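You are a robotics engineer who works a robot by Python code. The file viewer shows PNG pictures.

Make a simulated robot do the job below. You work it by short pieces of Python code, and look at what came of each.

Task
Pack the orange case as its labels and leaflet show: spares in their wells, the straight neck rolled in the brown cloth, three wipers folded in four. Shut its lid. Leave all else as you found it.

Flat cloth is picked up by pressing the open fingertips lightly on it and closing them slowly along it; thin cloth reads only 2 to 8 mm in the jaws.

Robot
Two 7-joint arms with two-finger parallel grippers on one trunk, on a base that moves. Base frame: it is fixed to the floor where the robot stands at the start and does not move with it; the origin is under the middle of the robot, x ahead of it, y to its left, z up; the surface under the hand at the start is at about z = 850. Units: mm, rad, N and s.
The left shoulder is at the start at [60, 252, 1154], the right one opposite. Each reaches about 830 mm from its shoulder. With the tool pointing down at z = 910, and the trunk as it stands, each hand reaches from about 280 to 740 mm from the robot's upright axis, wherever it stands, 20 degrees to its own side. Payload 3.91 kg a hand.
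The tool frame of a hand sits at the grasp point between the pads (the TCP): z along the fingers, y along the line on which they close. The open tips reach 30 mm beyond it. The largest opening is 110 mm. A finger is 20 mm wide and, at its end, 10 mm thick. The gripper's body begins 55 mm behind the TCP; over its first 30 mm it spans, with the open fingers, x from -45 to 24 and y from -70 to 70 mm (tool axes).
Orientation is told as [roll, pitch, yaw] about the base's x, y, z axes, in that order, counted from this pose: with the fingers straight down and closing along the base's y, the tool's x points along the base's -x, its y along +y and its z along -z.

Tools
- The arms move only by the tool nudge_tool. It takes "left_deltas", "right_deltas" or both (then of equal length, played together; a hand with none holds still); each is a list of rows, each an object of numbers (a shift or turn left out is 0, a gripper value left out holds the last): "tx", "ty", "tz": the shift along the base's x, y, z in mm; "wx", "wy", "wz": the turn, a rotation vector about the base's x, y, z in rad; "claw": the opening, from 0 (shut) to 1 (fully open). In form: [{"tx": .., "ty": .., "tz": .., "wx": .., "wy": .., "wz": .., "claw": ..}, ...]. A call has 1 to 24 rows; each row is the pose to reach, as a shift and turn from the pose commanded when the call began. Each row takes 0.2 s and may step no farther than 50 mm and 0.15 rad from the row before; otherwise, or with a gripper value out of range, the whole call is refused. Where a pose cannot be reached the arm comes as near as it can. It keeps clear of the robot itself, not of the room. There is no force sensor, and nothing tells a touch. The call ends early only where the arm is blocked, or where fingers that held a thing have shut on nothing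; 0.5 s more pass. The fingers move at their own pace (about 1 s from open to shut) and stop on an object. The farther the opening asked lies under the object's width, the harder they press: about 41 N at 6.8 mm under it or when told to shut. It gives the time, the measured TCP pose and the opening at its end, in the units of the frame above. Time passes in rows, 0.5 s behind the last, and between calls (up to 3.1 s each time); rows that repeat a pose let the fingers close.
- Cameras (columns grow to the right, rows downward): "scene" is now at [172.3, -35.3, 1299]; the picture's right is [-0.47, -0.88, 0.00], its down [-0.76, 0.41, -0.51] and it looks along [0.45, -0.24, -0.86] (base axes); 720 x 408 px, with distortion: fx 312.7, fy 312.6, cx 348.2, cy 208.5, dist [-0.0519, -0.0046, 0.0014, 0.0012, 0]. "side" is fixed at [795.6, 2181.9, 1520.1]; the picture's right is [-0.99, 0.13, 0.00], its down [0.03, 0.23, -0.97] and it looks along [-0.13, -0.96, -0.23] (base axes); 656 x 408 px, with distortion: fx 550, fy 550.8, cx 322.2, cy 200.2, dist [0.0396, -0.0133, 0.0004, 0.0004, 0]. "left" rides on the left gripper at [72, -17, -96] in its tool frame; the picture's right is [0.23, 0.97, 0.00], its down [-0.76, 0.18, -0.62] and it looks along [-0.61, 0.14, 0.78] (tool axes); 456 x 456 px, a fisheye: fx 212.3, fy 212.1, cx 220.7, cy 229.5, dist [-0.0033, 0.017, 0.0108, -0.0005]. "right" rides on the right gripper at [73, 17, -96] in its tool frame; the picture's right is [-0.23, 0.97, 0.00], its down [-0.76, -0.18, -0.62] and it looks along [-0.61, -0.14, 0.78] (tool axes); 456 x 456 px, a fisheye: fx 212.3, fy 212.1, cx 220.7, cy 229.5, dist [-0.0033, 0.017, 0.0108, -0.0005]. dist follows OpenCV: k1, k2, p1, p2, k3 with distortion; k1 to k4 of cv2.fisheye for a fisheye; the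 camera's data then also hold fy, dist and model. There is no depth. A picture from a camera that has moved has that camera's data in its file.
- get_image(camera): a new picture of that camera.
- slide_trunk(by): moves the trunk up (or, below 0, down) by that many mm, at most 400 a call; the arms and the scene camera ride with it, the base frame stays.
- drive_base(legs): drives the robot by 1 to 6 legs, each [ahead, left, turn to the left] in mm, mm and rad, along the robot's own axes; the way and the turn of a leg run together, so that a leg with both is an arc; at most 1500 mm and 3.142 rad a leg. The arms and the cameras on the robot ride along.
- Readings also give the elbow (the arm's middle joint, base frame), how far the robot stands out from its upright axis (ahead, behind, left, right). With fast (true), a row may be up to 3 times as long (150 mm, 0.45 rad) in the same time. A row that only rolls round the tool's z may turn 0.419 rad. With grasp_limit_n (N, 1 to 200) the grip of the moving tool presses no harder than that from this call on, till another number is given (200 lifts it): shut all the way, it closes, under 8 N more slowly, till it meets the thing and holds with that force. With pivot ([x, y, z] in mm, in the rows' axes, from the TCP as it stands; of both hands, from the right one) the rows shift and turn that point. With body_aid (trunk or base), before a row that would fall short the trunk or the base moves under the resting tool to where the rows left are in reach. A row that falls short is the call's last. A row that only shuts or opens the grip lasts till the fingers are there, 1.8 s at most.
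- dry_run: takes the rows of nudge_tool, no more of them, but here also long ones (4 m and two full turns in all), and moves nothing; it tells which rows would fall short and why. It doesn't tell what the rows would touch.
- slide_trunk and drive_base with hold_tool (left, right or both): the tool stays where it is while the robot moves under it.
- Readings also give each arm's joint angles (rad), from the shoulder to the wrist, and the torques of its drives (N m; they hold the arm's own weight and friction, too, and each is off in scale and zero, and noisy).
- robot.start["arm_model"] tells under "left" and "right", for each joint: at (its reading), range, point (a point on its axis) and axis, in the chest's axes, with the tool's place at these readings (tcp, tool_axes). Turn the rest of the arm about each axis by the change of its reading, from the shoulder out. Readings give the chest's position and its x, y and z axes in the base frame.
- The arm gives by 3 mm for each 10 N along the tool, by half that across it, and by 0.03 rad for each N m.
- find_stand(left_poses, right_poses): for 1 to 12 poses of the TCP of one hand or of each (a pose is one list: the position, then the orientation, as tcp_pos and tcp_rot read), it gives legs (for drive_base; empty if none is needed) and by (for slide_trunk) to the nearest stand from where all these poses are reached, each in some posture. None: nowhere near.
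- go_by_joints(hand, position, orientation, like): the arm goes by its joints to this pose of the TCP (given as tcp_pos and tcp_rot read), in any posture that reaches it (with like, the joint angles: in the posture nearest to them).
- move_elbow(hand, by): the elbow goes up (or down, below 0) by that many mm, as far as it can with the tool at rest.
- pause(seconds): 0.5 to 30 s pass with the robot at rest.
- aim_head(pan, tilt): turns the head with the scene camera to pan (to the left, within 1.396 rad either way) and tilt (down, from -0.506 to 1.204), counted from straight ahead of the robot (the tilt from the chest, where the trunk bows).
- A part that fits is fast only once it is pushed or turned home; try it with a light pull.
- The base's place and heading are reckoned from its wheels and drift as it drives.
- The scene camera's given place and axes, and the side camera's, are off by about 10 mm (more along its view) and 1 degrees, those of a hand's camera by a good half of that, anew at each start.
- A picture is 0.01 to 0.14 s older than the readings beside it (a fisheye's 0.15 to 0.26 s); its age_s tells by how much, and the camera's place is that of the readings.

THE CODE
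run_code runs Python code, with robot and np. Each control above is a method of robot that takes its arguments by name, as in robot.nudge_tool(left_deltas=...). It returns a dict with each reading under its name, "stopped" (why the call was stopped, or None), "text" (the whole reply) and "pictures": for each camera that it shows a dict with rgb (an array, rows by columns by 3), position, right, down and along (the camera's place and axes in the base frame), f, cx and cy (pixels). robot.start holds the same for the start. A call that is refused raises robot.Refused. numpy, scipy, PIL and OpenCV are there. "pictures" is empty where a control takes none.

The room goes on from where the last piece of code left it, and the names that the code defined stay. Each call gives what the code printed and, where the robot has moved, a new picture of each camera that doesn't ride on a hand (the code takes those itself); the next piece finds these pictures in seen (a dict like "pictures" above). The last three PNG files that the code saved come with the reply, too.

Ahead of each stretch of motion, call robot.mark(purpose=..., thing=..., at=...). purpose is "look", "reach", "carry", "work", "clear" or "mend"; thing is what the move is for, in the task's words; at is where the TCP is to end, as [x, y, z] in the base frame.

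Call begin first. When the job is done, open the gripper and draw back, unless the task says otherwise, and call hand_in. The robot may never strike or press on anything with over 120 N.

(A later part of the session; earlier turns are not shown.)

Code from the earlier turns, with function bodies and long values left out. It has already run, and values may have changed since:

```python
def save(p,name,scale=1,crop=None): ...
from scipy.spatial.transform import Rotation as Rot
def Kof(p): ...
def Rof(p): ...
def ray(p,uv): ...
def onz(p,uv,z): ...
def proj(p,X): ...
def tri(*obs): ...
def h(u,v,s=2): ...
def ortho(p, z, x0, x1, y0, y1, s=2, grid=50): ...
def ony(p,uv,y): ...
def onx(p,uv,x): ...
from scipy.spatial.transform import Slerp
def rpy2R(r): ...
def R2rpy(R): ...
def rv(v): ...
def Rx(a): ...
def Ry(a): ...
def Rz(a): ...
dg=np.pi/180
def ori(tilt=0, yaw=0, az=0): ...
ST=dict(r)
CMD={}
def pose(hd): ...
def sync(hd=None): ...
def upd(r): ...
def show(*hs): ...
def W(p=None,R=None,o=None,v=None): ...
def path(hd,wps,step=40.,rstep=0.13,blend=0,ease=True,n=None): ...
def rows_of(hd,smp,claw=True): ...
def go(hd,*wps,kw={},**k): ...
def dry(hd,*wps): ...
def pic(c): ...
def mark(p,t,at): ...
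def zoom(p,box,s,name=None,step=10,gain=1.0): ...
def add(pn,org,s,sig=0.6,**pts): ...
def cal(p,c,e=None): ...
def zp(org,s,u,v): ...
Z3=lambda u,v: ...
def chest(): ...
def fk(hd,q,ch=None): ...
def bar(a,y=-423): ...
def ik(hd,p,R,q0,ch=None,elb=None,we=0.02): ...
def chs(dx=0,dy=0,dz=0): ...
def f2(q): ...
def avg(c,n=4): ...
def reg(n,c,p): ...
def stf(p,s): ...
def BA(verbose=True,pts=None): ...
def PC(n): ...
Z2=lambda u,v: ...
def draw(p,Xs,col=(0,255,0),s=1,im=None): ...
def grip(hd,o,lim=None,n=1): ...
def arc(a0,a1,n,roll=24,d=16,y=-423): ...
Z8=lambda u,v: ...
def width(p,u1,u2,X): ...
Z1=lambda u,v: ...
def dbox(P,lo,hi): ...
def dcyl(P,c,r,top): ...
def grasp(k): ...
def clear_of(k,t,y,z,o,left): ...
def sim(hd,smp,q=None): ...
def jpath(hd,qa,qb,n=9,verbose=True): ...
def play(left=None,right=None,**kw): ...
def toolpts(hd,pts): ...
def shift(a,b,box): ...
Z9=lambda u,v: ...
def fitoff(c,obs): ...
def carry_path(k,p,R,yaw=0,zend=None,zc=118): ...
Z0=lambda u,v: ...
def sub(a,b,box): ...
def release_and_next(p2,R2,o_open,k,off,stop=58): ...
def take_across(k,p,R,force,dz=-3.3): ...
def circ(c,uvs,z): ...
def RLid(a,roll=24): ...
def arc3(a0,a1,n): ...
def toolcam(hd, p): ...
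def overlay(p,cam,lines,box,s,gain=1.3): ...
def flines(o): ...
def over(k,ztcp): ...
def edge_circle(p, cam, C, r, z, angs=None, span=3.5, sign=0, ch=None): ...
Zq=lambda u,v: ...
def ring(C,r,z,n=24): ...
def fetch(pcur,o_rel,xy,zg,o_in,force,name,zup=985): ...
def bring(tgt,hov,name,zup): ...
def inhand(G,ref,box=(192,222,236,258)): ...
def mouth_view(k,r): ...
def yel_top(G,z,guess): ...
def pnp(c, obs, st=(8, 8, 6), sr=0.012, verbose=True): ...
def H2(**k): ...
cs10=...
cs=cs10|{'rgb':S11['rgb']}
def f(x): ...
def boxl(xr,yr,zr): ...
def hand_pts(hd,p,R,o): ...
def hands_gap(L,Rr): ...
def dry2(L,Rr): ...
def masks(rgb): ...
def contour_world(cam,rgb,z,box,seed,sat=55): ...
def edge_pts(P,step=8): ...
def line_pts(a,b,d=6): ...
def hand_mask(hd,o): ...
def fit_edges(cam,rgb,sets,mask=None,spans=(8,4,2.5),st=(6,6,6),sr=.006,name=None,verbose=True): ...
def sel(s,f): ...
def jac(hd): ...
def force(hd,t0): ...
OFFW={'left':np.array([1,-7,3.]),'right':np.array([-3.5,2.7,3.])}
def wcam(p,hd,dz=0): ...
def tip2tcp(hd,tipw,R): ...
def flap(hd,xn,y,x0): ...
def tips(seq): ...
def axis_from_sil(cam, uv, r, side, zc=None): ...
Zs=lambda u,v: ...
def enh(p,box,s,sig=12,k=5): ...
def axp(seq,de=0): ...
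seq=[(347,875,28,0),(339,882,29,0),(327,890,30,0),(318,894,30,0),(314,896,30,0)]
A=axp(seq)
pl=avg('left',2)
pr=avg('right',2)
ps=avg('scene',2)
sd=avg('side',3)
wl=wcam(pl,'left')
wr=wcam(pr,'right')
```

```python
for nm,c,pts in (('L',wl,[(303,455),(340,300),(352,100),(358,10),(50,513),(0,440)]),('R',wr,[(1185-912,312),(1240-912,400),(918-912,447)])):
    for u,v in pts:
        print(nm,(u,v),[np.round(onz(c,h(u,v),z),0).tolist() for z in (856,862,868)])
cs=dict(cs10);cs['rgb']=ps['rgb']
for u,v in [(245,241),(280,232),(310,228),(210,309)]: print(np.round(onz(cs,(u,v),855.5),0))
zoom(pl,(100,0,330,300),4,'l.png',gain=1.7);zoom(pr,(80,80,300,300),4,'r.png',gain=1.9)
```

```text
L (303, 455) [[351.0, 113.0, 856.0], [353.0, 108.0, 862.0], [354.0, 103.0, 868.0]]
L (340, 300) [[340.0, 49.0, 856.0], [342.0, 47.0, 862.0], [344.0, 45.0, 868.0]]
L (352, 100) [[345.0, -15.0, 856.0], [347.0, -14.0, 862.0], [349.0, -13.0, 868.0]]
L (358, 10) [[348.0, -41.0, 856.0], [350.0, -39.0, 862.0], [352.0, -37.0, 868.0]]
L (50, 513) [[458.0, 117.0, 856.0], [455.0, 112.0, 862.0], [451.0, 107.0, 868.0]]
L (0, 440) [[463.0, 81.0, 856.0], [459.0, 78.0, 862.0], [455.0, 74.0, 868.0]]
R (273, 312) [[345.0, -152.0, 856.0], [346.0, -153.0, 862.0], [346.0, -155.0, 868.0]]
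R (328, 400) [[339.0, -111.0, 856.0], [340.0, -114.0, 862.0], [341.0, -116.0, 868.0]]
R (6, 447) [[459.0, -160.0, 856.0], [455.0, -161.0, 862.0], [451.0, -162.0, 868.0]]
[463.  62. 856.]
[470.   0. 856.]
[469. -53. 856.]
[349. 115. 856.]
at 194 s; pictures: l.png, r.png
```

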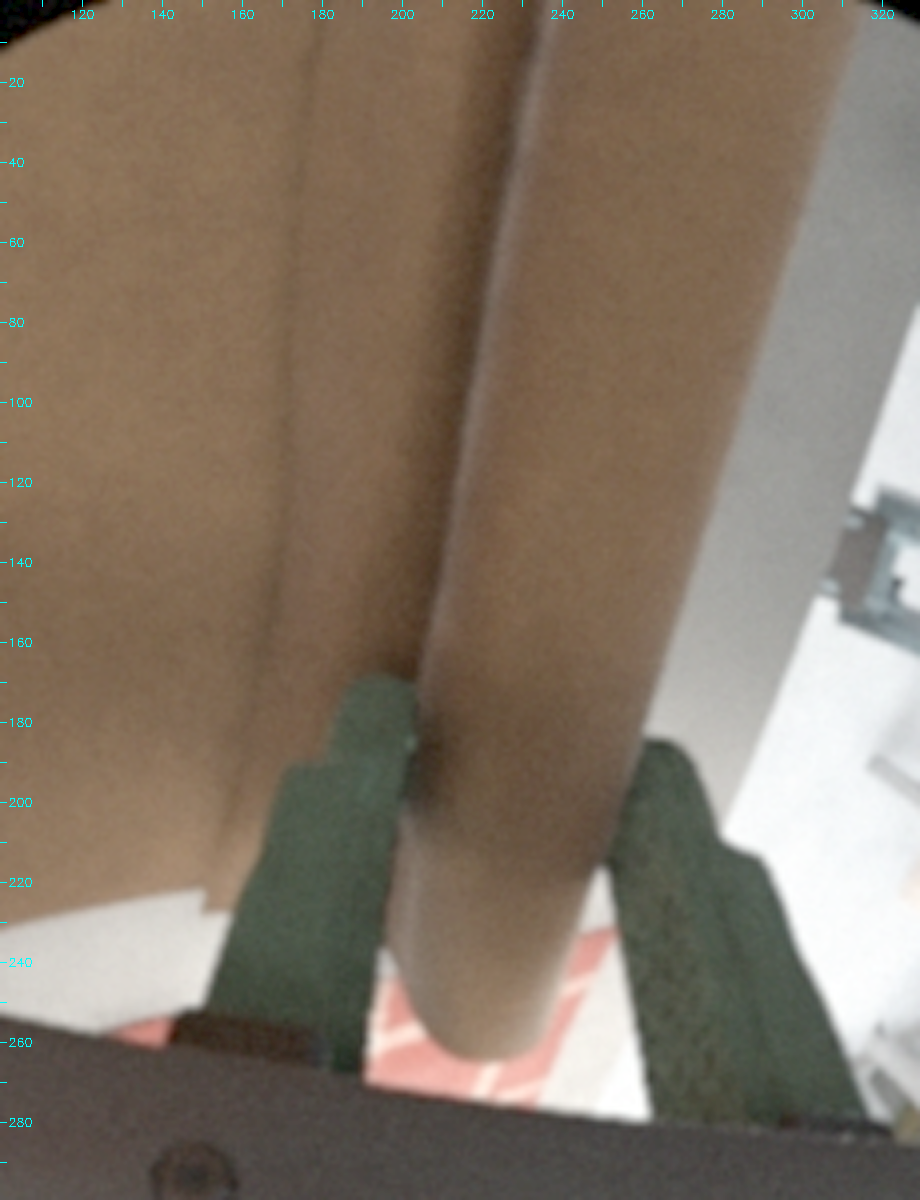

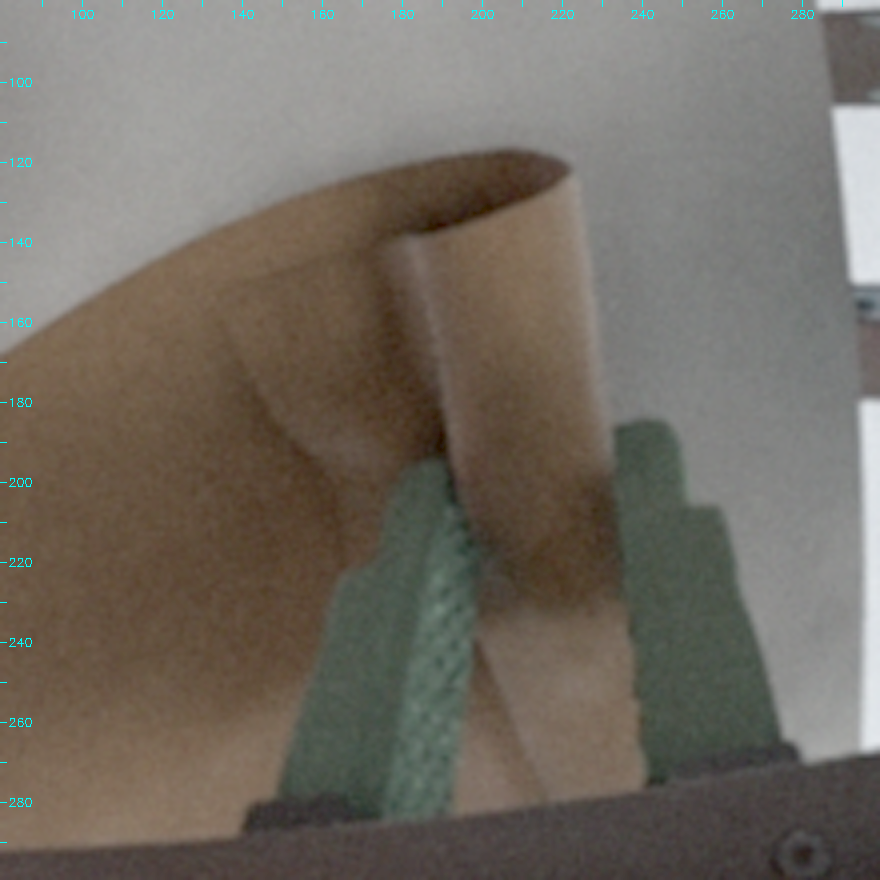

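```python
seq=[(319,899,34,0),(327,902,40,0),(336,903,46,0),(345,903,52,0),(353,901,56,0),(357,898,58,0)]
A=axp(seq)
print(dry2(A['left'],A['right']))
for hd in A:
    P=np.vstack([hand_pts(hd,p+OFFW[hd],R,30) for p,R,o in A[hd]])
    # leaflet plane
    n=np.array([-np.sin(57*dg),0,np.cos(57*dg)]); d=(P-[547,0,854.5])@n
    print(hd,'leaflet gap',d.min().round(1),'low',P[:,2].min().round(1),'case',dbox(P,(396,-622,854),(693,-226,917)).round(1))
print(hands_gap([(p,R,30) for p,R,o in A['left']],[(p,R,30) for p,R,o in A['right']]))
```

```text
every row is in reach
left leaflet gap 44.4 low 874.7 case 184.8
right leaflet gap 45.1 low 873.9 case 49.4
[26, 26, 27, 27, 27, 27]
at 194 s; pictures: scene, side
```

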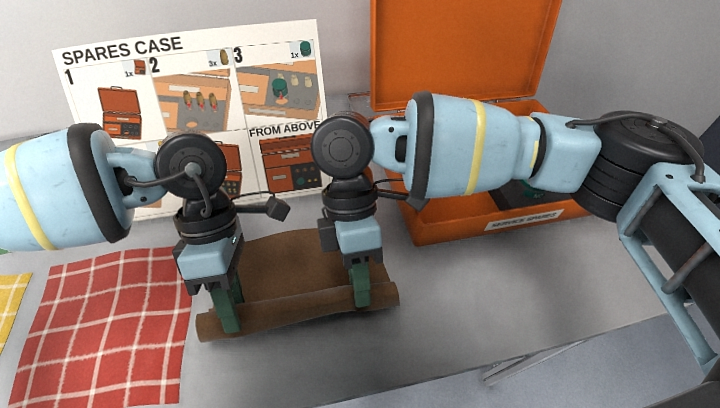

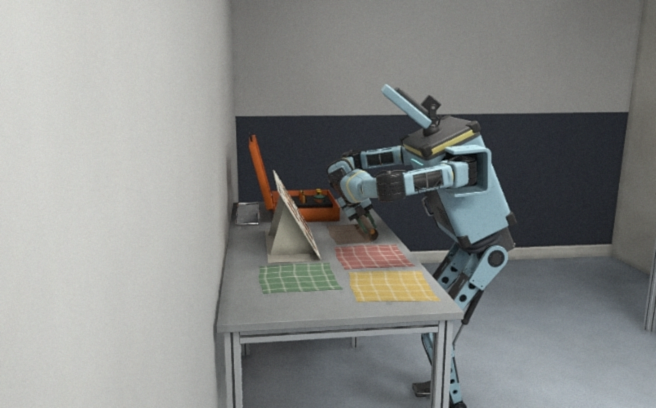

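```python
mark('work','roll the straight neck in the brown cloth',A['right'][-1][0])
play(**A)
show()
def looks():
    global pl,pr,ps,sd,wl,wr
    pl=avg('left',3); pr=avg('right',3); ps=avg('scene',2); sd=avg('side',3)
    wl=wcam(pl,'left');wr=wcam(pr,'right')
looks()
im=np.hstack([pl['rgb'],pr['rgb']]);save((255*(im/255.)**(1/1.5)).astype(np.uint8),'lr.png',2)
zoom(ps,(180,200,420,340),5,'s.png',gain=1.4)
zoom(sd,(310,200,400,260),10,'sd.png',gain=1.3)
```

```text
left pos [379.3, 69.8, 909.9] rot [1.005, 0.019, 1.562] open 31.6 elb [326.9, 274.8, 1101.0] 
   q [1.868, 0.25, -1.799, 1.094, -0.806, 1.944, -0.691] tq [20.37, 2.38, 7.88, 0.97, 1.88, 0.53, -0.55] 
   cmd [378.5  69.5 909. ]
right pos [380.6, -111.3, 910.1] rot [1.014, 0.011, 1.56] open 25.7 elb [323.2, -315.9, 1087.0] 
   q [1.817, 0.188, -1.709, 1.023, 2.278, -1.997, -0.625] tq [19.02, -0.39, 7.17, -0.07, 0.48, -0.33, 0.31] 
   cmd [ 381.7 -110.7  910.7]
t 195.2 stopped None base [-58.0, -29.7, -0.008] chest [-18.6, -28.7, 1162.9]
at 195 s; pictures: scene, side, lr.png, s.png, sd.png
```

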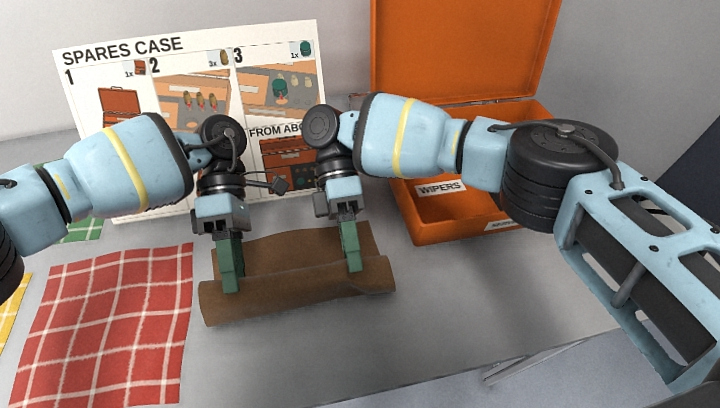

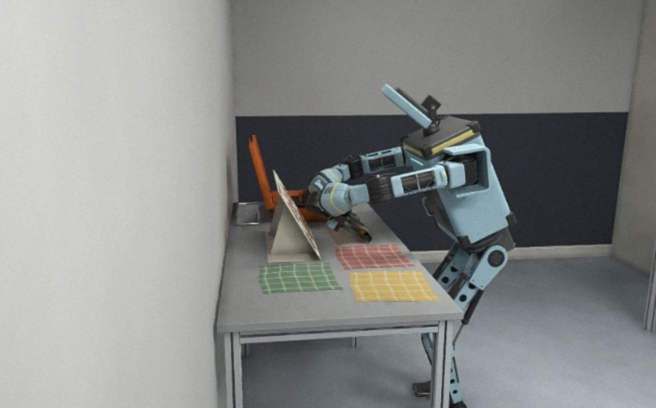

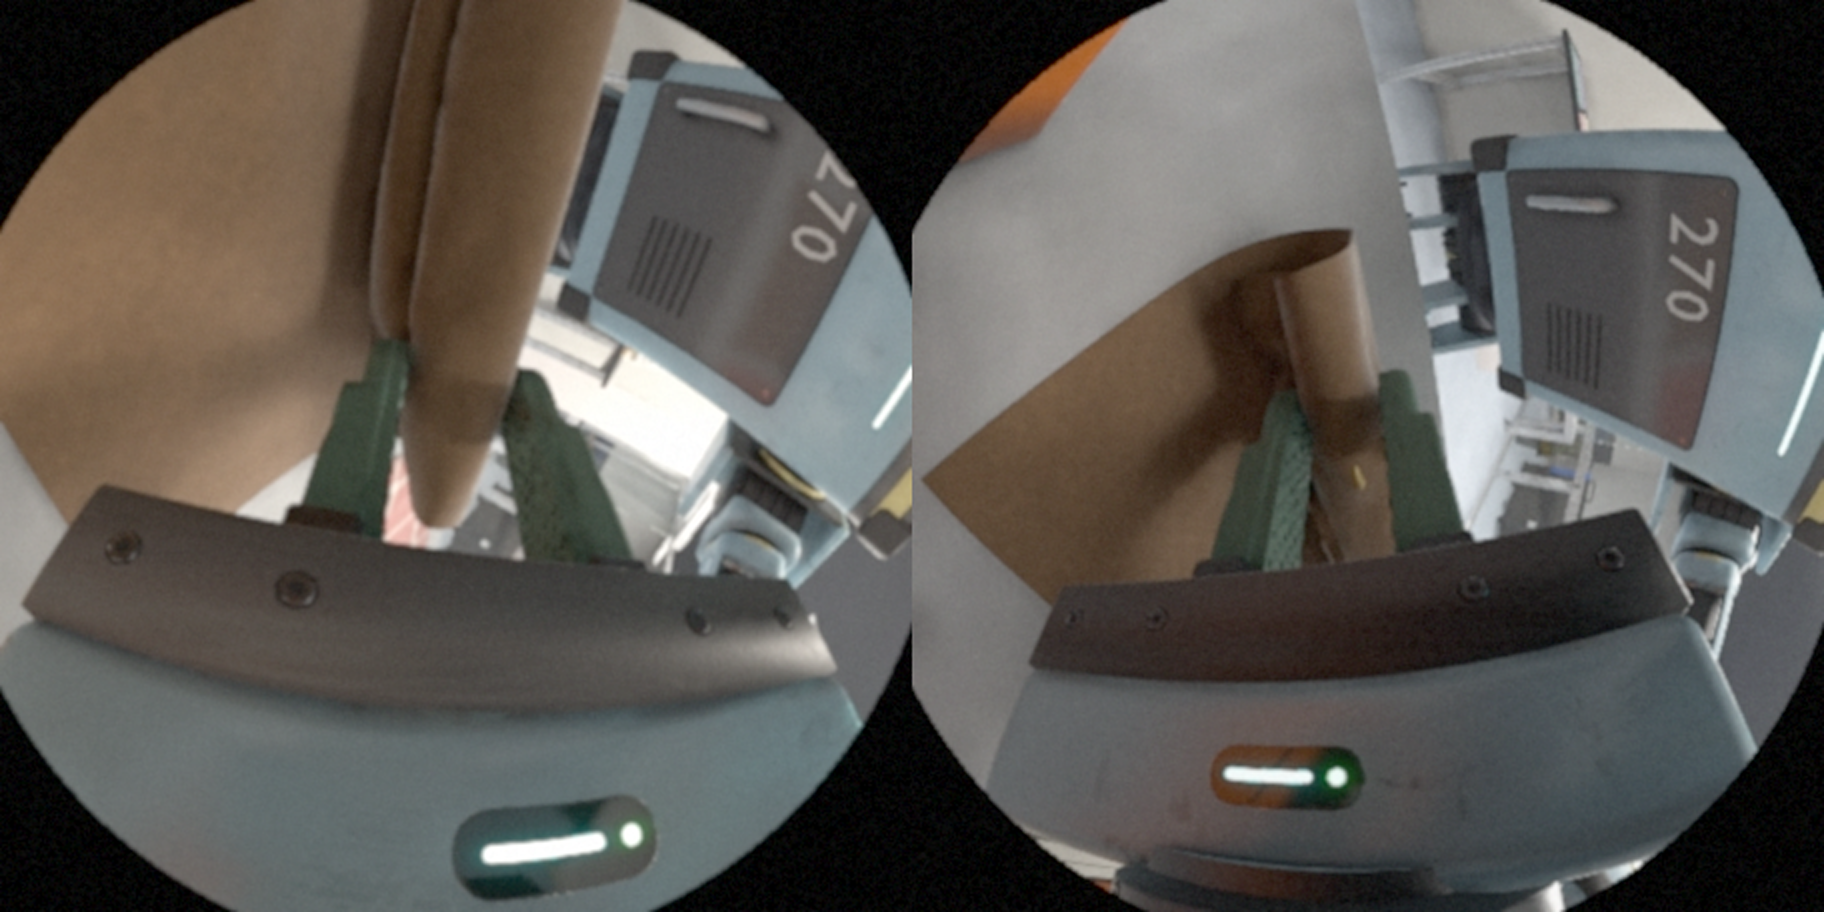

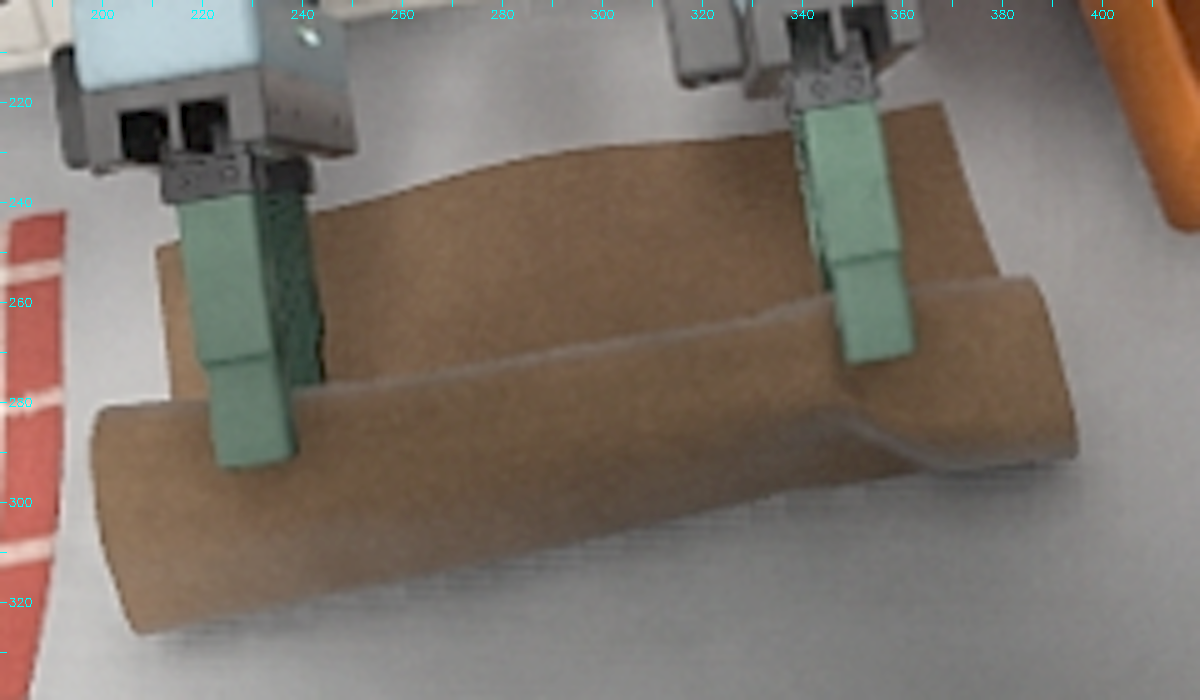

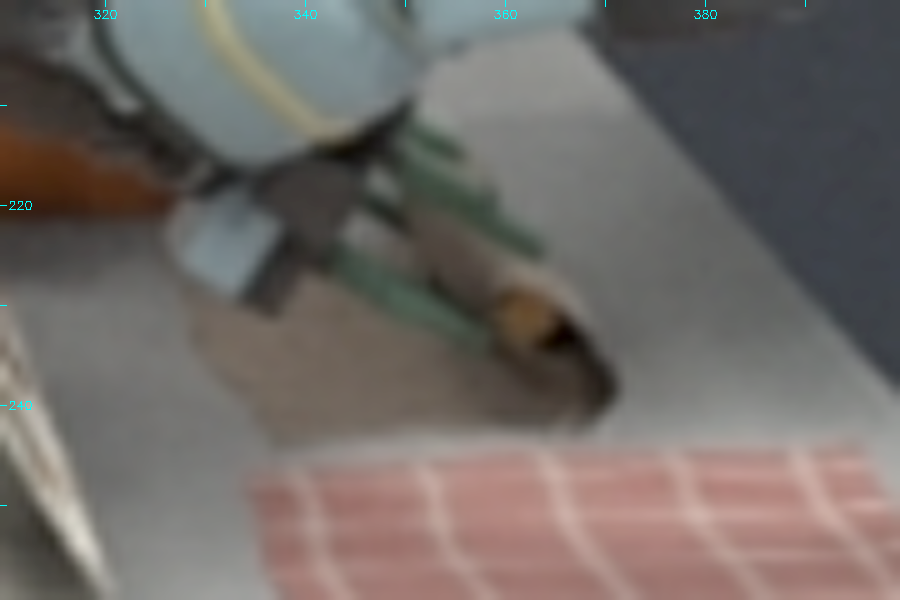

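```python
pl=avg('left',8); pr=avg('right',8); sd=avg('side',10)
zoom(pl,(120,0,300,260),4,'l.png',gain=1.9);zoom(pr,(110,90,270,290),5,'r.png',gain=2.2)
zoom(sd,(345,220,380,250),25,'sd.png',gain=1.6)
cs['rgb']=ps['rgb']
for u,v in [(211,249),(245,241),(280,232),(310,228),(367,220)]: print(np.round(onz(cs,(u,v),855.5),0))
for u,v in [(208,326),(280,310),(340,297),(395,290)]: print(np.round(onz(cs,(u,v),866),0))
```

```text
[458. 120. 856.]
[463.  62. 856.]
[470.   0. 856.]
[469. -53. 856.]
[ 466. -158.  856.]
[319. 113. 866.]
[324.   9. 866.]
[327. -82. 866.]
[ 321. -166.  866.]
at 195 s; pictures: l.png, r.png, sd.png
```

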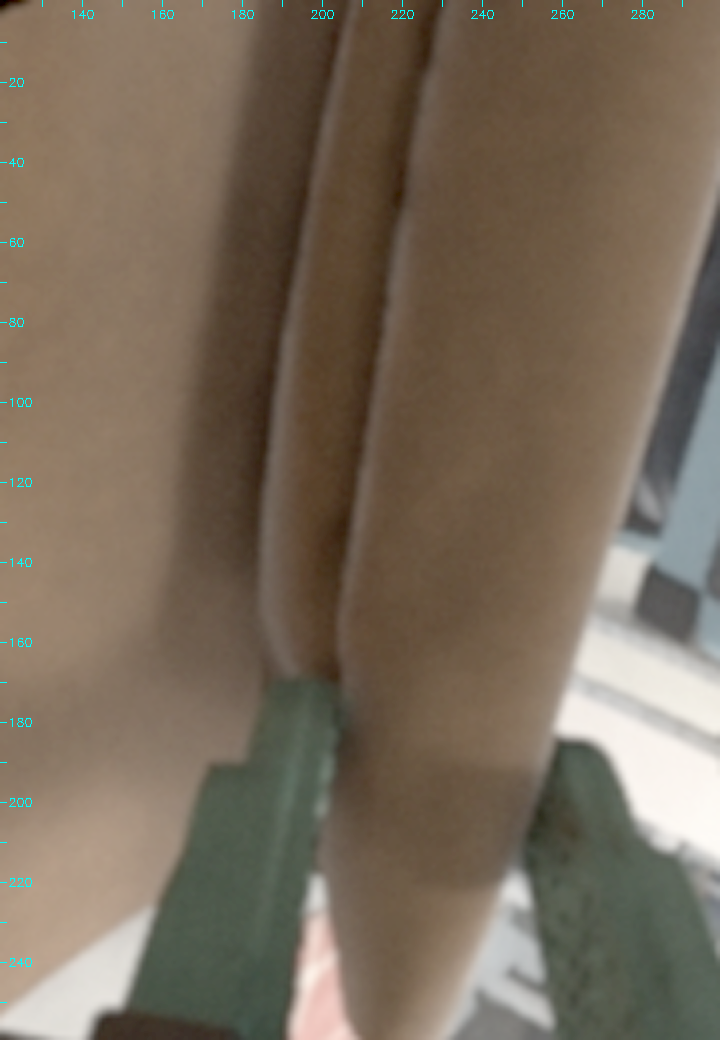

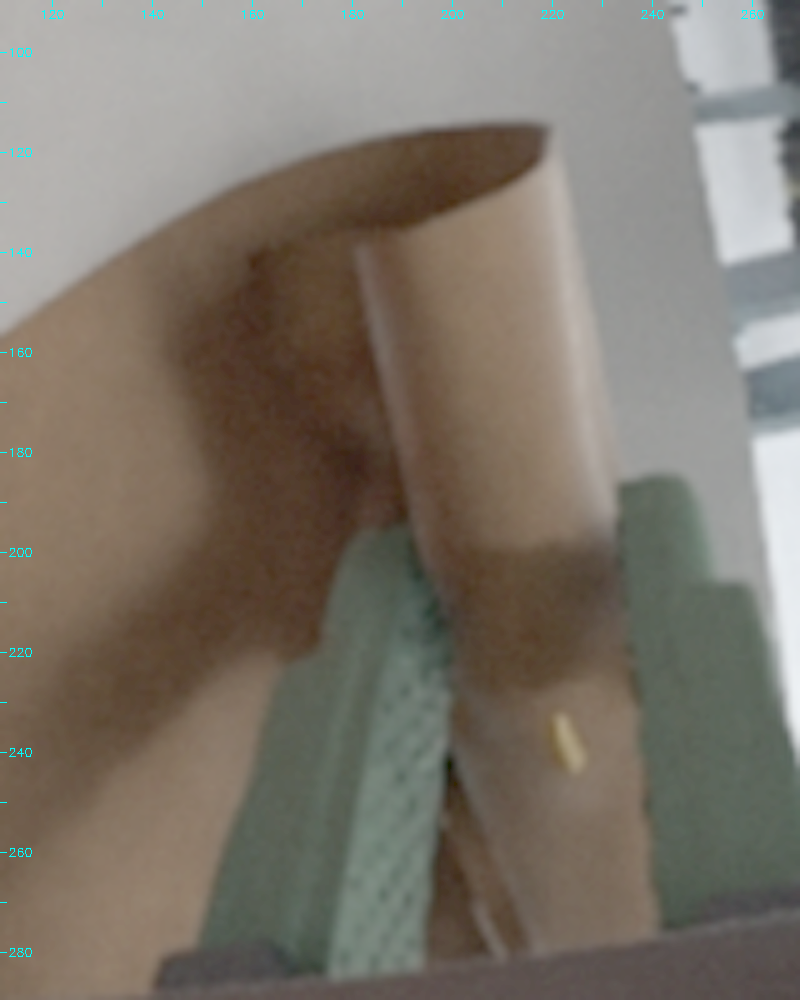

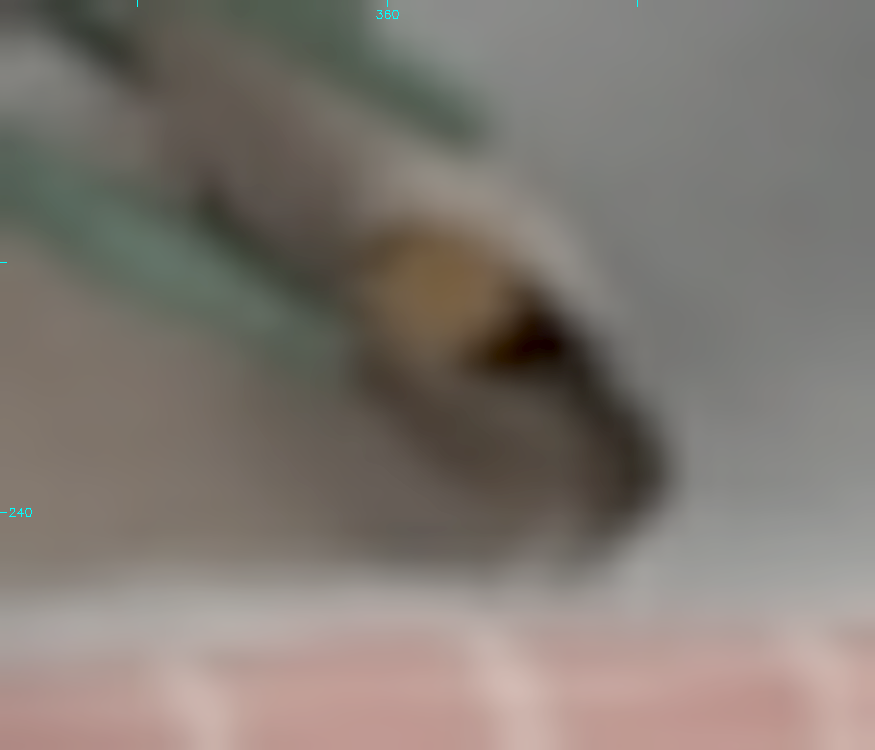

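```python
seq=[(356,891,58,0),(351,885,57,0),(342,882,54,0),(331,880,49,0),(320,877.5,42,0),(310,875,35,0),(303,873,29,0),(300,872,26,0)]
A=axp(seq)
print(dry2(A['left'],A['right']))
mark('work','roll the straight neck in the brown cloth',A['right'][-1][0])
play(**A)
show()
def looks(names=True,sb=(180,220,420,360),db=(330,210,400,255)):
    global pl,pr,ps,sd,wl,wr
    pl=avg('left',4); pr=avg('right',4); ps=avg('scene',2); sd=avg('side',6)
    wl=wcam(pl,'left');wr=wcam(pr,'right');cs['rgb']=ps['rgb']
    im=np.hstack([pl['rgb'],pr['rgb']]);save((255*(im/255.)**(1/1.5)).astype(np.uint8),'lr.png',2)
    zoom(ps,sb,5,'s.png',gain=1.4)
    zoom(sd,db,14,'sd.png',gain=1.4)
looks()
```

```text
every row is in reach
left pos [311.8, 69.1, 894.7] rot [0.454, 0.01, 1.553] open 31.6 elb [309.9, 350.0, 1161.0] 
   q [2.073, 0.482, -1.911, 1.859, -1.152, 1.368, -0.33] tq [15.35, 2.74, 6.87, 1.72, 1.27, 0.06, -0.78] 
   cmd [310.6  69.5 892.8]
right pos [313.9, -110.7, 894.6] rot [0.459, 0.005, 1.553] open 25.4 elb [309.0, -400.0, 1126.0] 
   q [1.944, 0.449, -1.752, 1.81, 1.911, -1.484, -0.243] tq [15.5, 1.02, 8.61, -0.17, -0.28, -0.07, 0.21] 
   cmd [ 314.5 -110.7  894. ]
t 197.3 stopped None base [-58.0, -29.6, -0.008] chest [-18.2, -28.6, 1161.0]
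at 197 s; pictures: scene, side, lr.png, s.png, sd.png
```

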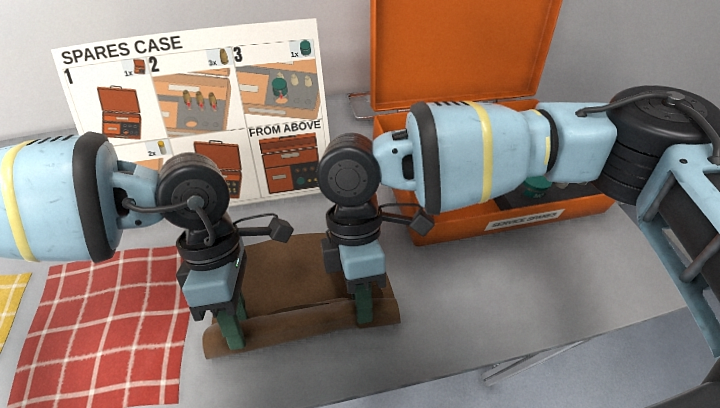

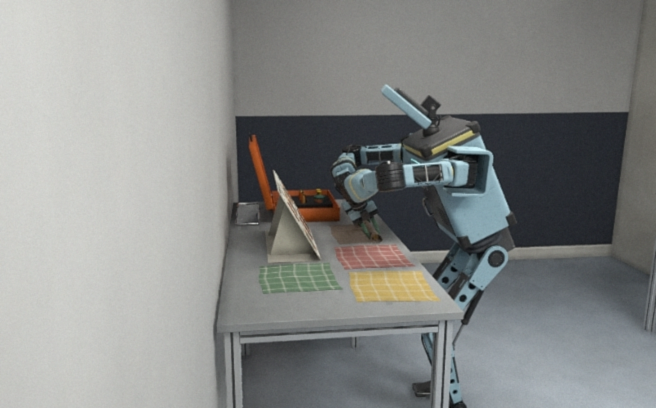

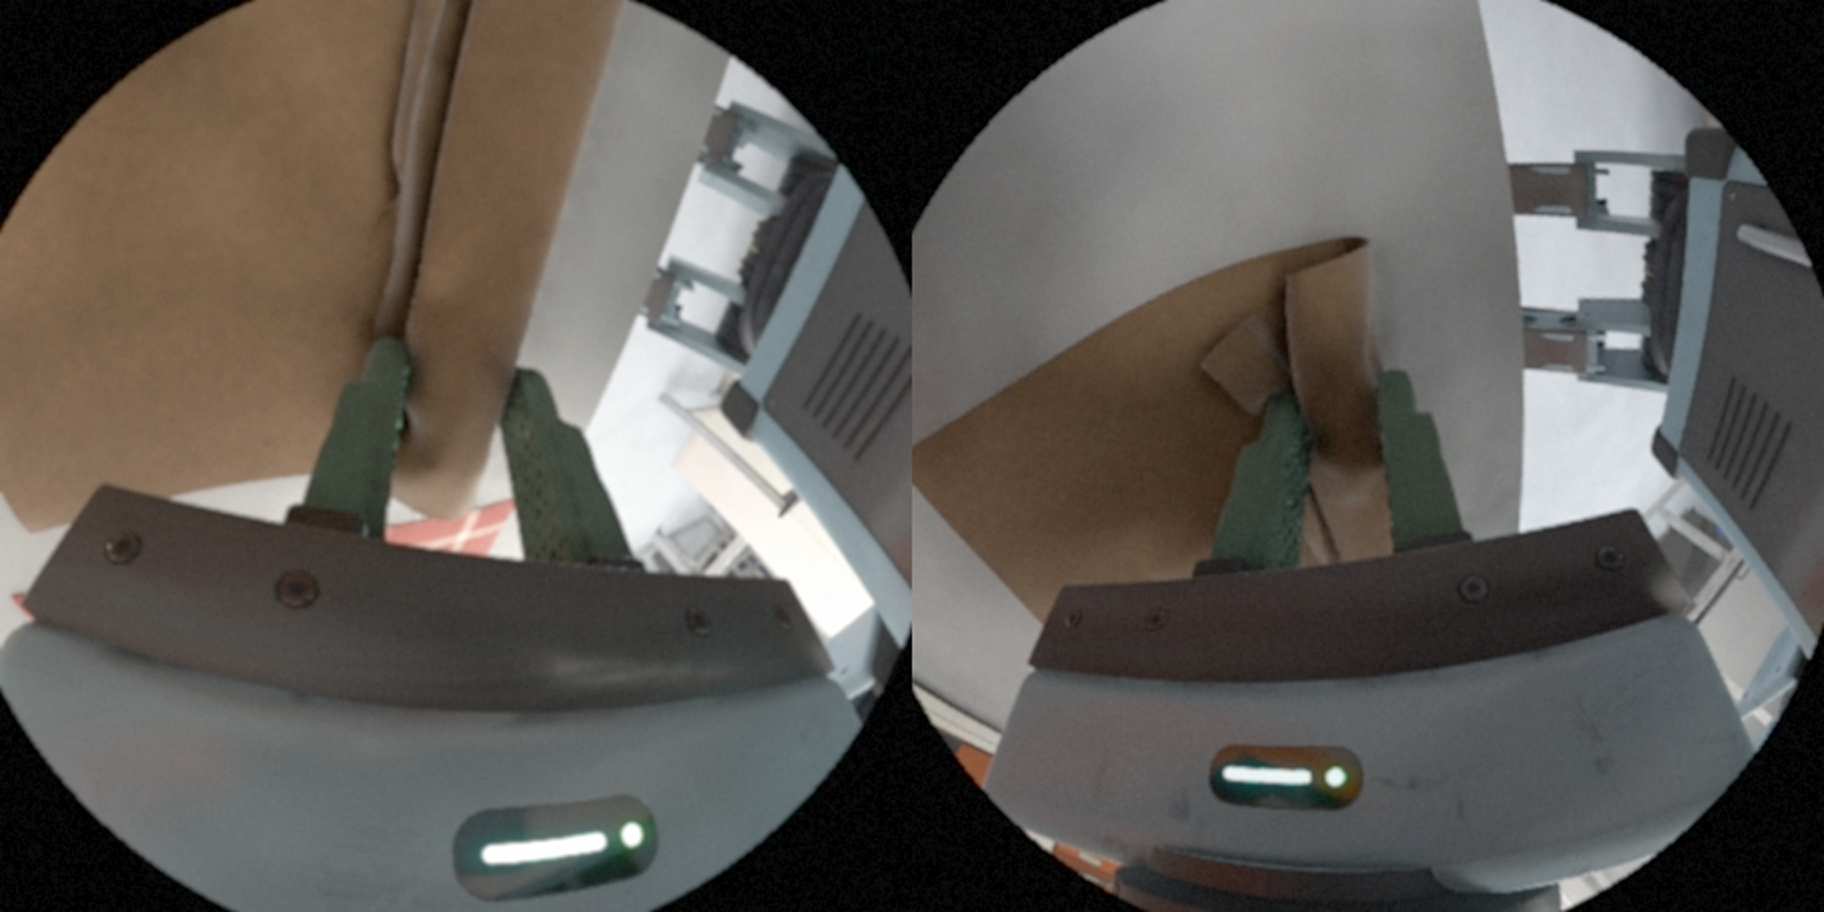

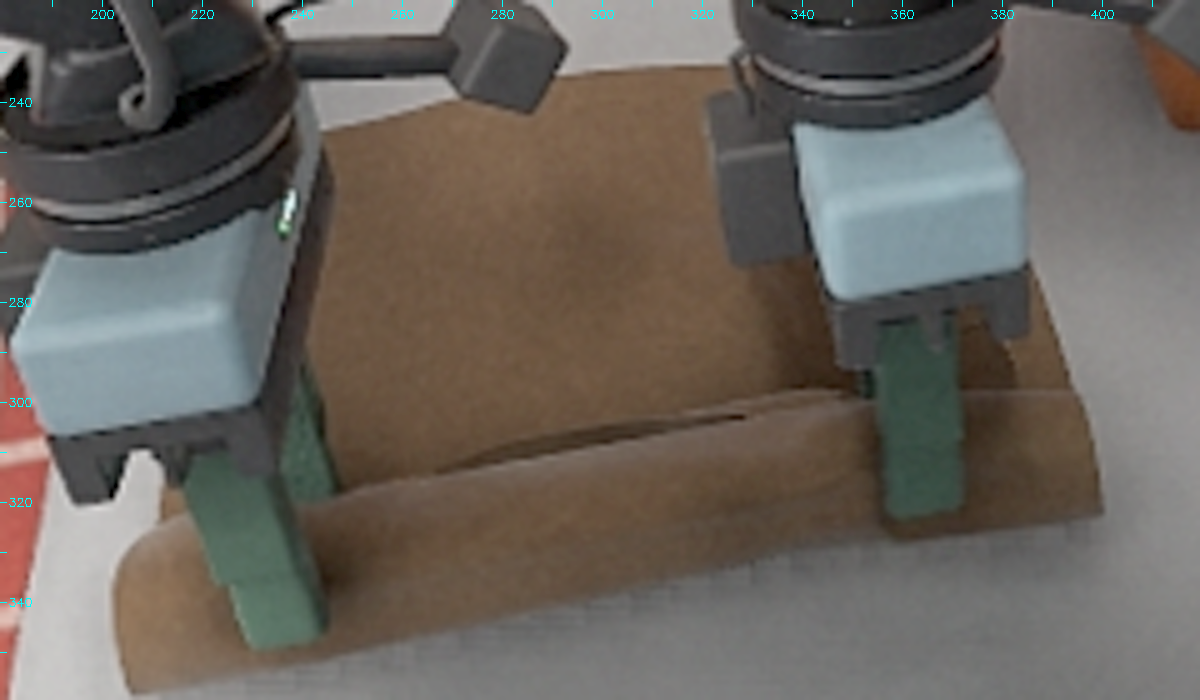

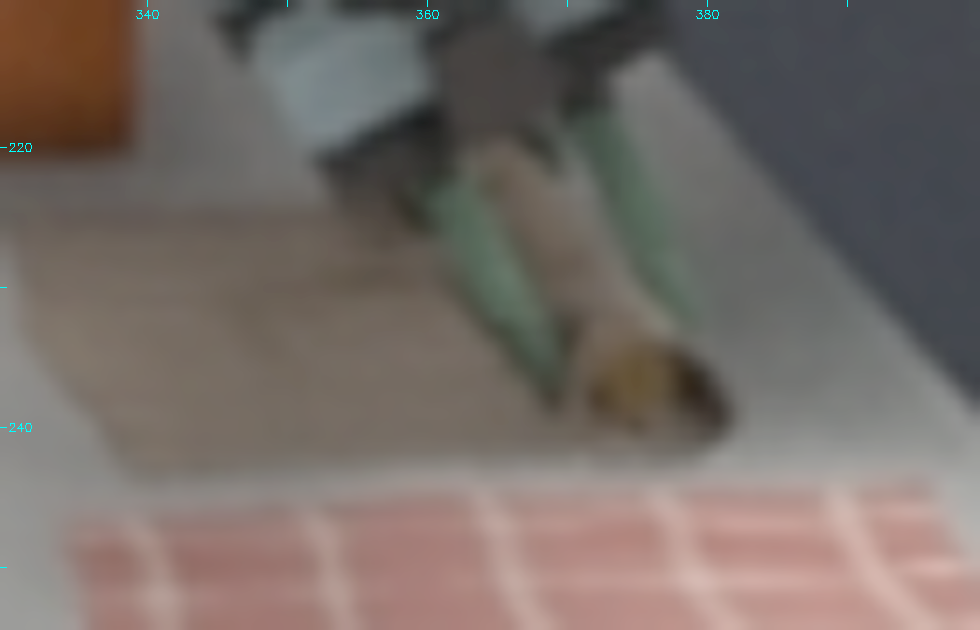

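```python
pl=avg('left',8); pr=avg('right',8)
zoom(pl,(140,0,320,280),4,'l.png',gain=1.9);zoom(pr,(110,90,270,290),5,'r.png',gain=2.2)
for nm,c,pts in (('L',wl,[(395,190),(400,60),(380,290),(30,530)]),('R',wr,[(1203-912,365),(1258-912,312),(1255-912,413),(0,470)])):
    for u,v in pts:
        print(nm,(u,v),[np.round(onz(c,h(u,v),z),0).tolist() for z in (856,862)])
for u,v in [(245,246),(270,240),(300,233),(320,232)]: print(np.round(onz(cs,(u,v),855.5),0))
for u,v in [(207,358),(280,339),(330,328),(400,323)]: print(np.round(onz(cs,(u,v),862),0))
```

```text
L (395, 190) [[323.0, 9.0, 856.0], [325.0, 9.0, 862.0]]
L (400, 60) [[328.0, -26.0, 856.0], [330.0, -24.0, 862.0]]
L (380, 290) [[322.0, 38.0, 856.0], [325.0, 36.0, 862.0]]
L (30, 530) [[449.0, 112.0, 856.0], [445.0, 106.0, 862.0]]
R (291, 365) [[335.0, -138.0, 856.0], [335.0, -140.0, 862.0]]
R (346, 312) [[312.0, -147.0, 856.0], [313.0, -148.0, 862.0]]
R (343, 413) [[326.0, -114.0, 856.0], [326.0, -117.0, 862.0]]
R (0, 470) [[445.0, -158.0, 856.0], [440.0, -159.0, 862.0]]
[453.  62. 856.]
[457.  19. 856.]
[461. -34. 856.]
[457. -70. 856.]
[276. 113. 862.]
[284.  13. 862.]
[285. -59. 862.]
[ 272. -160.  862.]
at 197 s; pictures: l.png, r.png
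```

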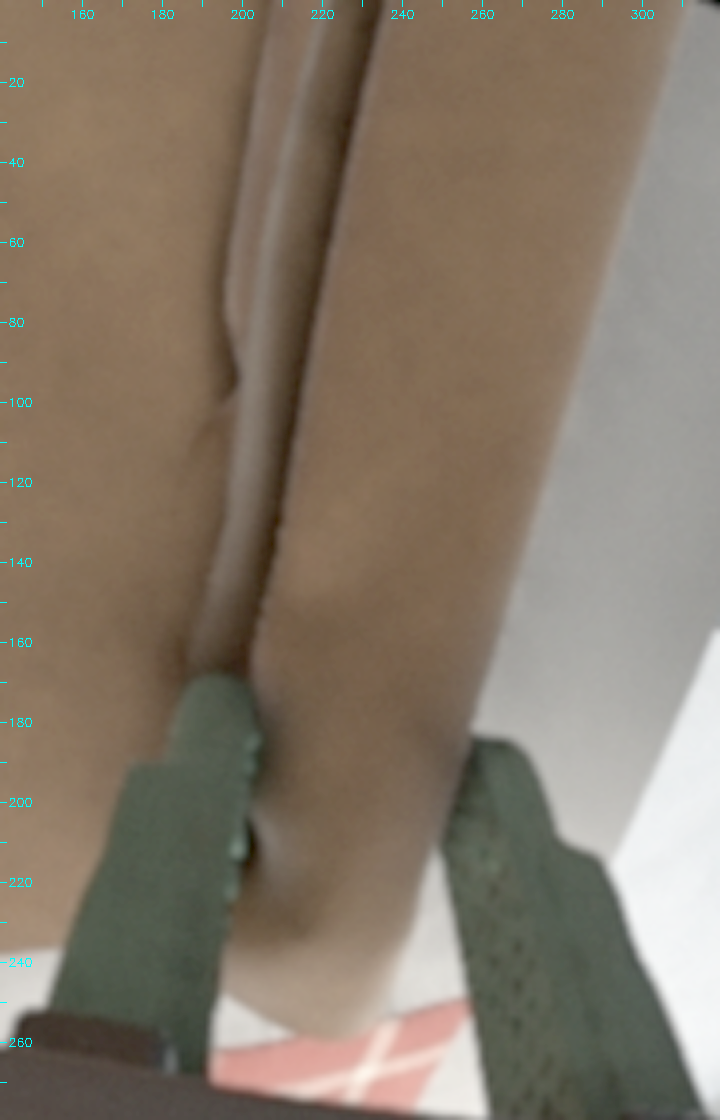

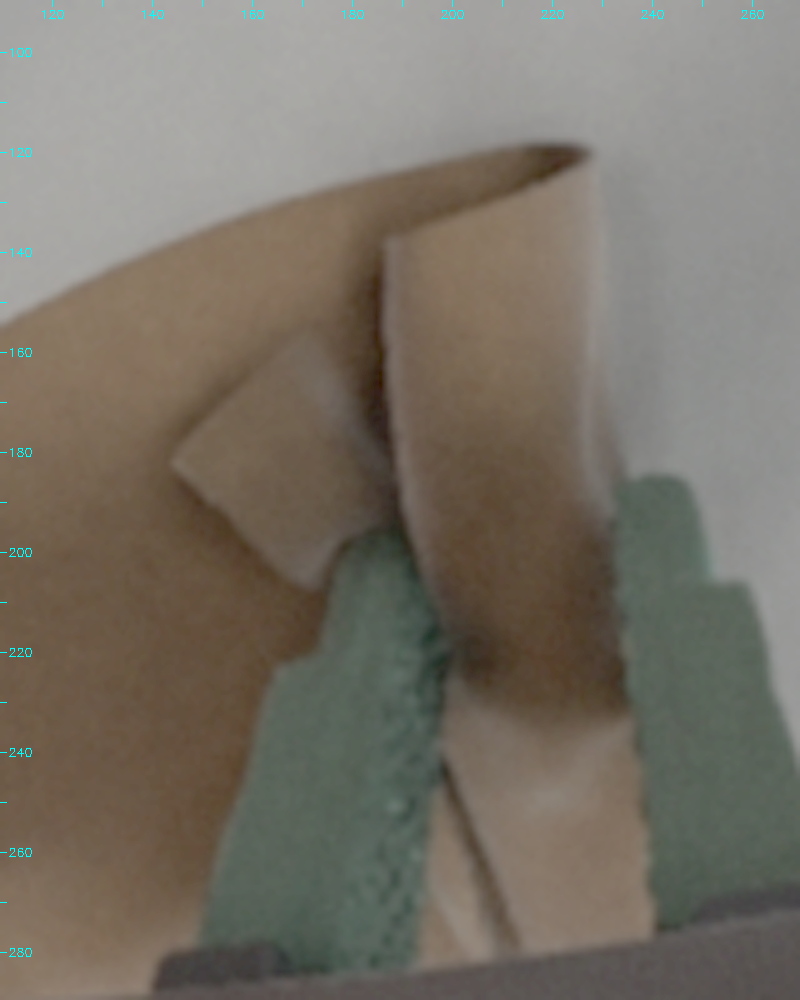

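```python
def plate(xc,d,al,r=16.,zc=871.,y=-22.,hd='right',yaw=180,th=10):
    R=ori(90-al,yaw,0);n=np.array([np.sin(al*dg),0,np.cos(al*dg)]);z=R[:,2]
    return np.array([xc,y,zc])+n*(r+th)+z*(d-30)-OFFW[hd],R
c0,C0=chest()
for al in (23,30):
  for db in (0,-80,-160):
    print('al',al,'db',db)
    q=np.array(ST['right_joint angles'])
    ch=(c0+[db,0,0],C0)
    # go there gradually
    p0,R0=pose('right');p1,R1=plate(300,4,al)
    sl=Slerp([0,1],Rot.from_matrix(np.array([R0,R1])))
    for t in np.linspace(0,1,10): q,e,pts=ik('right',p0+(p1-p0)*t+[0,0,40*np.sin(np.pi*t)],sl(t).as_matrix(),q,ch)
    for xc,d in((300,4),(350,54),(420,4),(470,54)):
        p,R=plate(xc,d,al);q,e,pts=ik('right',p,R,q,ch)
        print('  ',p.round(),q.round(2).tolist(),round(e,1),'wrist',pts[5].round(),'elb',pts[3].round())
for al in (23,30,35):
    for xc in (300,350,400):
        p,R=plate(xc,4,al)
        print(al,xc,dry('right',W(pose('right')[0]+[0,0,60],pose('right')[1]),W(p+[0,0,40],R),W(p,R))[:400])
```

```text
al 23 db 0
   [290. -25. 905.] [2.24, -0.38, -2.32, 2.25, 0.74, -1.91, -0.32] 0.0 wrist [115. -25. 979.] elb [ 297. -138. 1201.]
   [386. -25. 885.] [2.27, -0.27, -2.43, 2.05, 0.59, -1.63, -0.45] 0.0 wrist [211. -25. 959.] elb [ 310. -174. 1211.]
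   [410. -25. 905.] [2.33, -0.23, -2.41, 2.03, 0.6, -1.56, -0.5] 0.0 wrist [235. -25. 979.] elb [ 310. -187. 1230.]
   [506. -25. 885.] [2.27, -0.19, -2.5, 1.73, 0.52, -1.29, -0.61] 0.0 wrist [331. -25. 959.] elb [ 318. -202. 1211.]
al 23 db -80
   [290. -25. 905.] [2.27, -0.23, -2.36, 2.12, 0.6, -1.71, -0.5] 0.0 wrist [115. -25. 979.] elb [ 233. -187. 1214.]
   [386. -25. 885.] [2.25, -0.17, -2.45, 1.85, 0.51, -1.43, -0.6] 0.0 wrist [211. -25. 959.] elb [ 240. -207. 1206.]
   [410. -25. 905.] [2.29, -0.14, -2.43, 1.81, 0.53, -1.36, -0.65] 0.0 wrist [235. -25. 979.] elb [ 239. -216. 1221.]
   [506. -25. 885.] [2.19, -0.15, -2.49, 1.43, 0.5, -1.08, -0.77] 0.0 wrist [331. -25. 959.] elb [ 244. -216. 1186.]
al 23 db -160
   [290. -25. 905.] [2.23, -0.1, -2.35, 1.93, 0.49, -1.52, -0.69] 0.0 wrist [115. -25. 979.] elb [ 165. -230. 1204.]
   [386. -25. 885.] [2.17, -0.09, -2.4, 1.59, 0.45, -1.24, -0.79] 0.0 wrist [211. -25. 959.] elb [ 168. -234. 1182.]
   [410. -25. 905.] [2.2, -0.08, -2.38, 1.53, 0.48, -1.17, -0.84] 0.0 wrist [235. -25. 979.] elb [ 167. -237. 1192.]
   [506. -25. 885.] [2.04, -0.15, -2.41, 1.02, 0.52, -0.85, -1.01] 0.0 wrist [331. -25. 959.] elb [ 165. -214. 1139.]
al 30 db 0
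   [294. -25. 906.] [2.3, -0.32, -2.27, 2.27, 0.78, -1.76, -0.37] 0.0 wrist [ 130.  -25. 1001.] elb [ 301. -156. 1222.]
   [387. -25. 881.] [2.3, -0.23, -2.4, 2.05, 0.65, -1.5, -0.5] 0.0 wrist [223. -25. 976.] elb [ 311. -188. 1223.]
   [414. -25. 906.] [2.37, -0.18, -2.37, 2.03, 0.67, -1.42, -0.57] 0.0 wrist [ 250.  -25. 1001.] elb [ 310. -203. 1246.]
   [507. -25. 881.] [2.29, -0.15, -2.46, 1.72, 0.61, -1.17, -0.7] 0.0 wrist [343. -25. 976.] elb [ 319. -214. 1219.]
al 30 db -80
   [294. -25. 906.] [2.26, -0.13, -2.27, 2.12, 0.63, -1.61, -0.62] 0.0 wrist [ 130.  -25. 1001.] elb [ 240. -218. 1215.]
   [387. -25. 881.] [2.22, -0.08, -2.36, 1.84, 0.55, -1.35, -0.74] 0.0 wrist [223. -25. 976.] elb [ 246. -235. 1201.]
   [414. -25. 906.] [2.28, -0.05, -2.33, 1.8, 0.59, -1.27, -0.81] 0.0 wrist [ 250.  -25. 1001.] elb [ 244. -243. 1219.]
   [507. -25. 881.] [2.16, -0.08, -2.38, 1.41, 0.59, -1.01, -0.95] 0.0 wrist [343. -25. 976.] elb [ 248. -236. 1181.]
al 30 db -160
   [294. -25. 906.] [2.22, -0.02, -2.26, 1.92, 0.56, -1.43, -0.81] 0.0 wrist [ 130.  -25. 1001.] elb [ 167. -254. 1204.]
   [387. -25. 881.] [2.15, -0.02, -2.31, 1.58, 0.53, -1.16, -0.94] 0.0 wrist [223. -25. 976.] elb [ 170. -253. 1177.]
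   [414. -25. 906.] [2.18, -0.02, -2.29, 1.51, 0.58, -1.09, -1.01] 0.0 wrist [ 250.  -25. 1001.] elb [ 169. -255. 1190.]
   [507. -25. 881.] [2.01, -0.11, -2.28, 0.98, 0.65, -0.8, -1.25] 0.0 wrist [343. -25. 976.] elb [ 167. -224. 1133.]
23 300 right hand would fall short: row 3 (row 3: the arm would meet the robot's body; short by 28.0 mm and 0.035 rad; another posture of the arm reaches the last pose; with body_aid the robot looks for a place from which the rows are in reach)
23 350 every row is in reach
23 400 every row is in reach
30 300 every row is in reach
30 350 every row is in reach
30 400 every row is in reach
35 300 every row is in reach
35 350 every row is in reach
35 400 every row is in reach
at 197 s; pictures: scene, side
```

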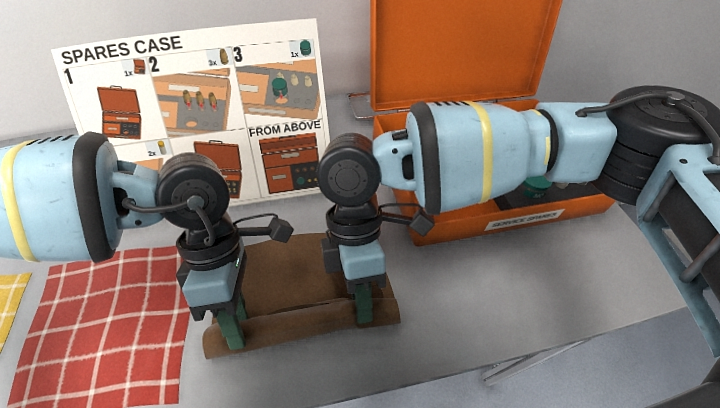

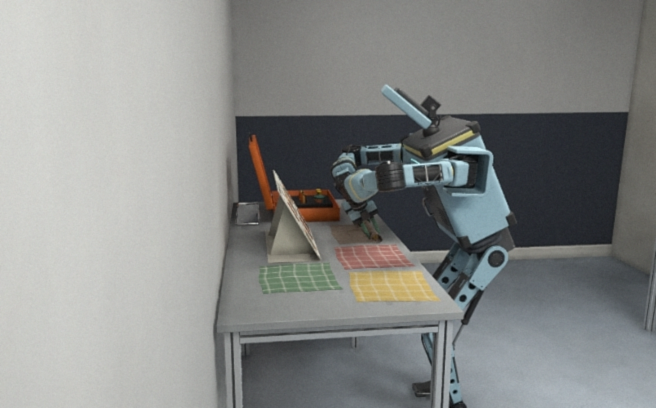

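```python
A=axp([(300,872,26,42,-3),(300,872,26,44,-5),(300,872,26,44,-18)])
# plan the rest
sv={k:list(v) for k,v in CMD.items()}
for hd in A: CMD[hd]=list(A[hd][-1])
up={hd:A[hd][-1][0]-A[hd][-1][1][:,2]*35 for hd in A}
RV90=ori(0,90)
Lp=path('left',[W(up['left'],None,44),W([300,170,985],ori(-8,90),36),W([270,270,1000],RV90,30)],blend=.6)
p1,R1=plate(300,6,30)
Rp=path('right',[W(up['right'],None,44),W([330,-90,965],ori(15,120),36),W(p1+[15,0,38],R1,30)],blend=.6)
for k in sv: CMD[k]=sv[k]
Lp=A['left']+Lp;Rp=A['right']+Rp
print(len(Lp),len(Rp),hands_gap(Lp,Rp));print(dry2(Lp,Rp))
for hd,S in(('left',Lp),('right',Rp)):
    print([int(hand_pts(hd,p+OFFW[hd],R,o)[:,2].min()) for p,R,o in S])
print([int(dbox(hand_pts('right',p,R,o),(396,-622,854),(693,-226,917))) for p,R,o in Rp])
for q,e,pts in sim('right',Rp)[::3]: print(q.round(2).tolist(),round(e,1),pts[3].round())
```

```text
11 22 [26, 26, 26, 26, 41, 69, 97, 124, 154, 186, 201, 192, 180, 170, 162, 159, 157, 159, 158, 157, 160, 163]
every row is in reach
[857, 859, 870, 887, 910, 927, 944, 956, 963, 969, 973]
[856, 857, 869, 886, 904, 909, 915, 921, 926, 927, 928, 927, 924, 922, 920, 919, 918, 918, 918, 918, 919, 919]
[76, 77, 83, 94, 110, 116, 122, 126, 131, 136, 137, 138, 140, 142, 145, 149, 154, 160, 166, 173, 181, 185]
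[1.95, 0.45, -1.75, 1.81, 1.91, -1.49, -0.24] 0.0 [ 310. -400. 1128.]
[2.0, 0.44, -1.72, 1.77, 1.97, -1.55, -0.26] 0.0 [ 311. -398. 1144.]
[2.09, 0.43, -1.71, 1.92, 1.79, -1.52, -0.29] 0.0 [ 312. -395. 1173.]
[2.16, 0.43, -1.73, 2.12, 1.52, -1.47, -0.3] 0.0 [ 310. -394. 1193.]
[2.21, 0.33, -1.8, 2.24, 1.28, -1.5, -0.32] 0.0 [ 317. -363. 1210.]
[2.27, 0.15, -1.91, 2.27, 1.1, -1.6, -0.37] 0.0 [ 323. -303. 1226.]
[2.31, -0.05, -2.04, 2.29, 0.93, -1.7, -0.44] 0.0 [ 319. -241. 1238.]
[2.35, -0.21, -2.17, 2.3, 0.79, -1.76, -0.5] 0.0 [ 307. -190. 1243.]
at 197 s; pictures: scene, side
```

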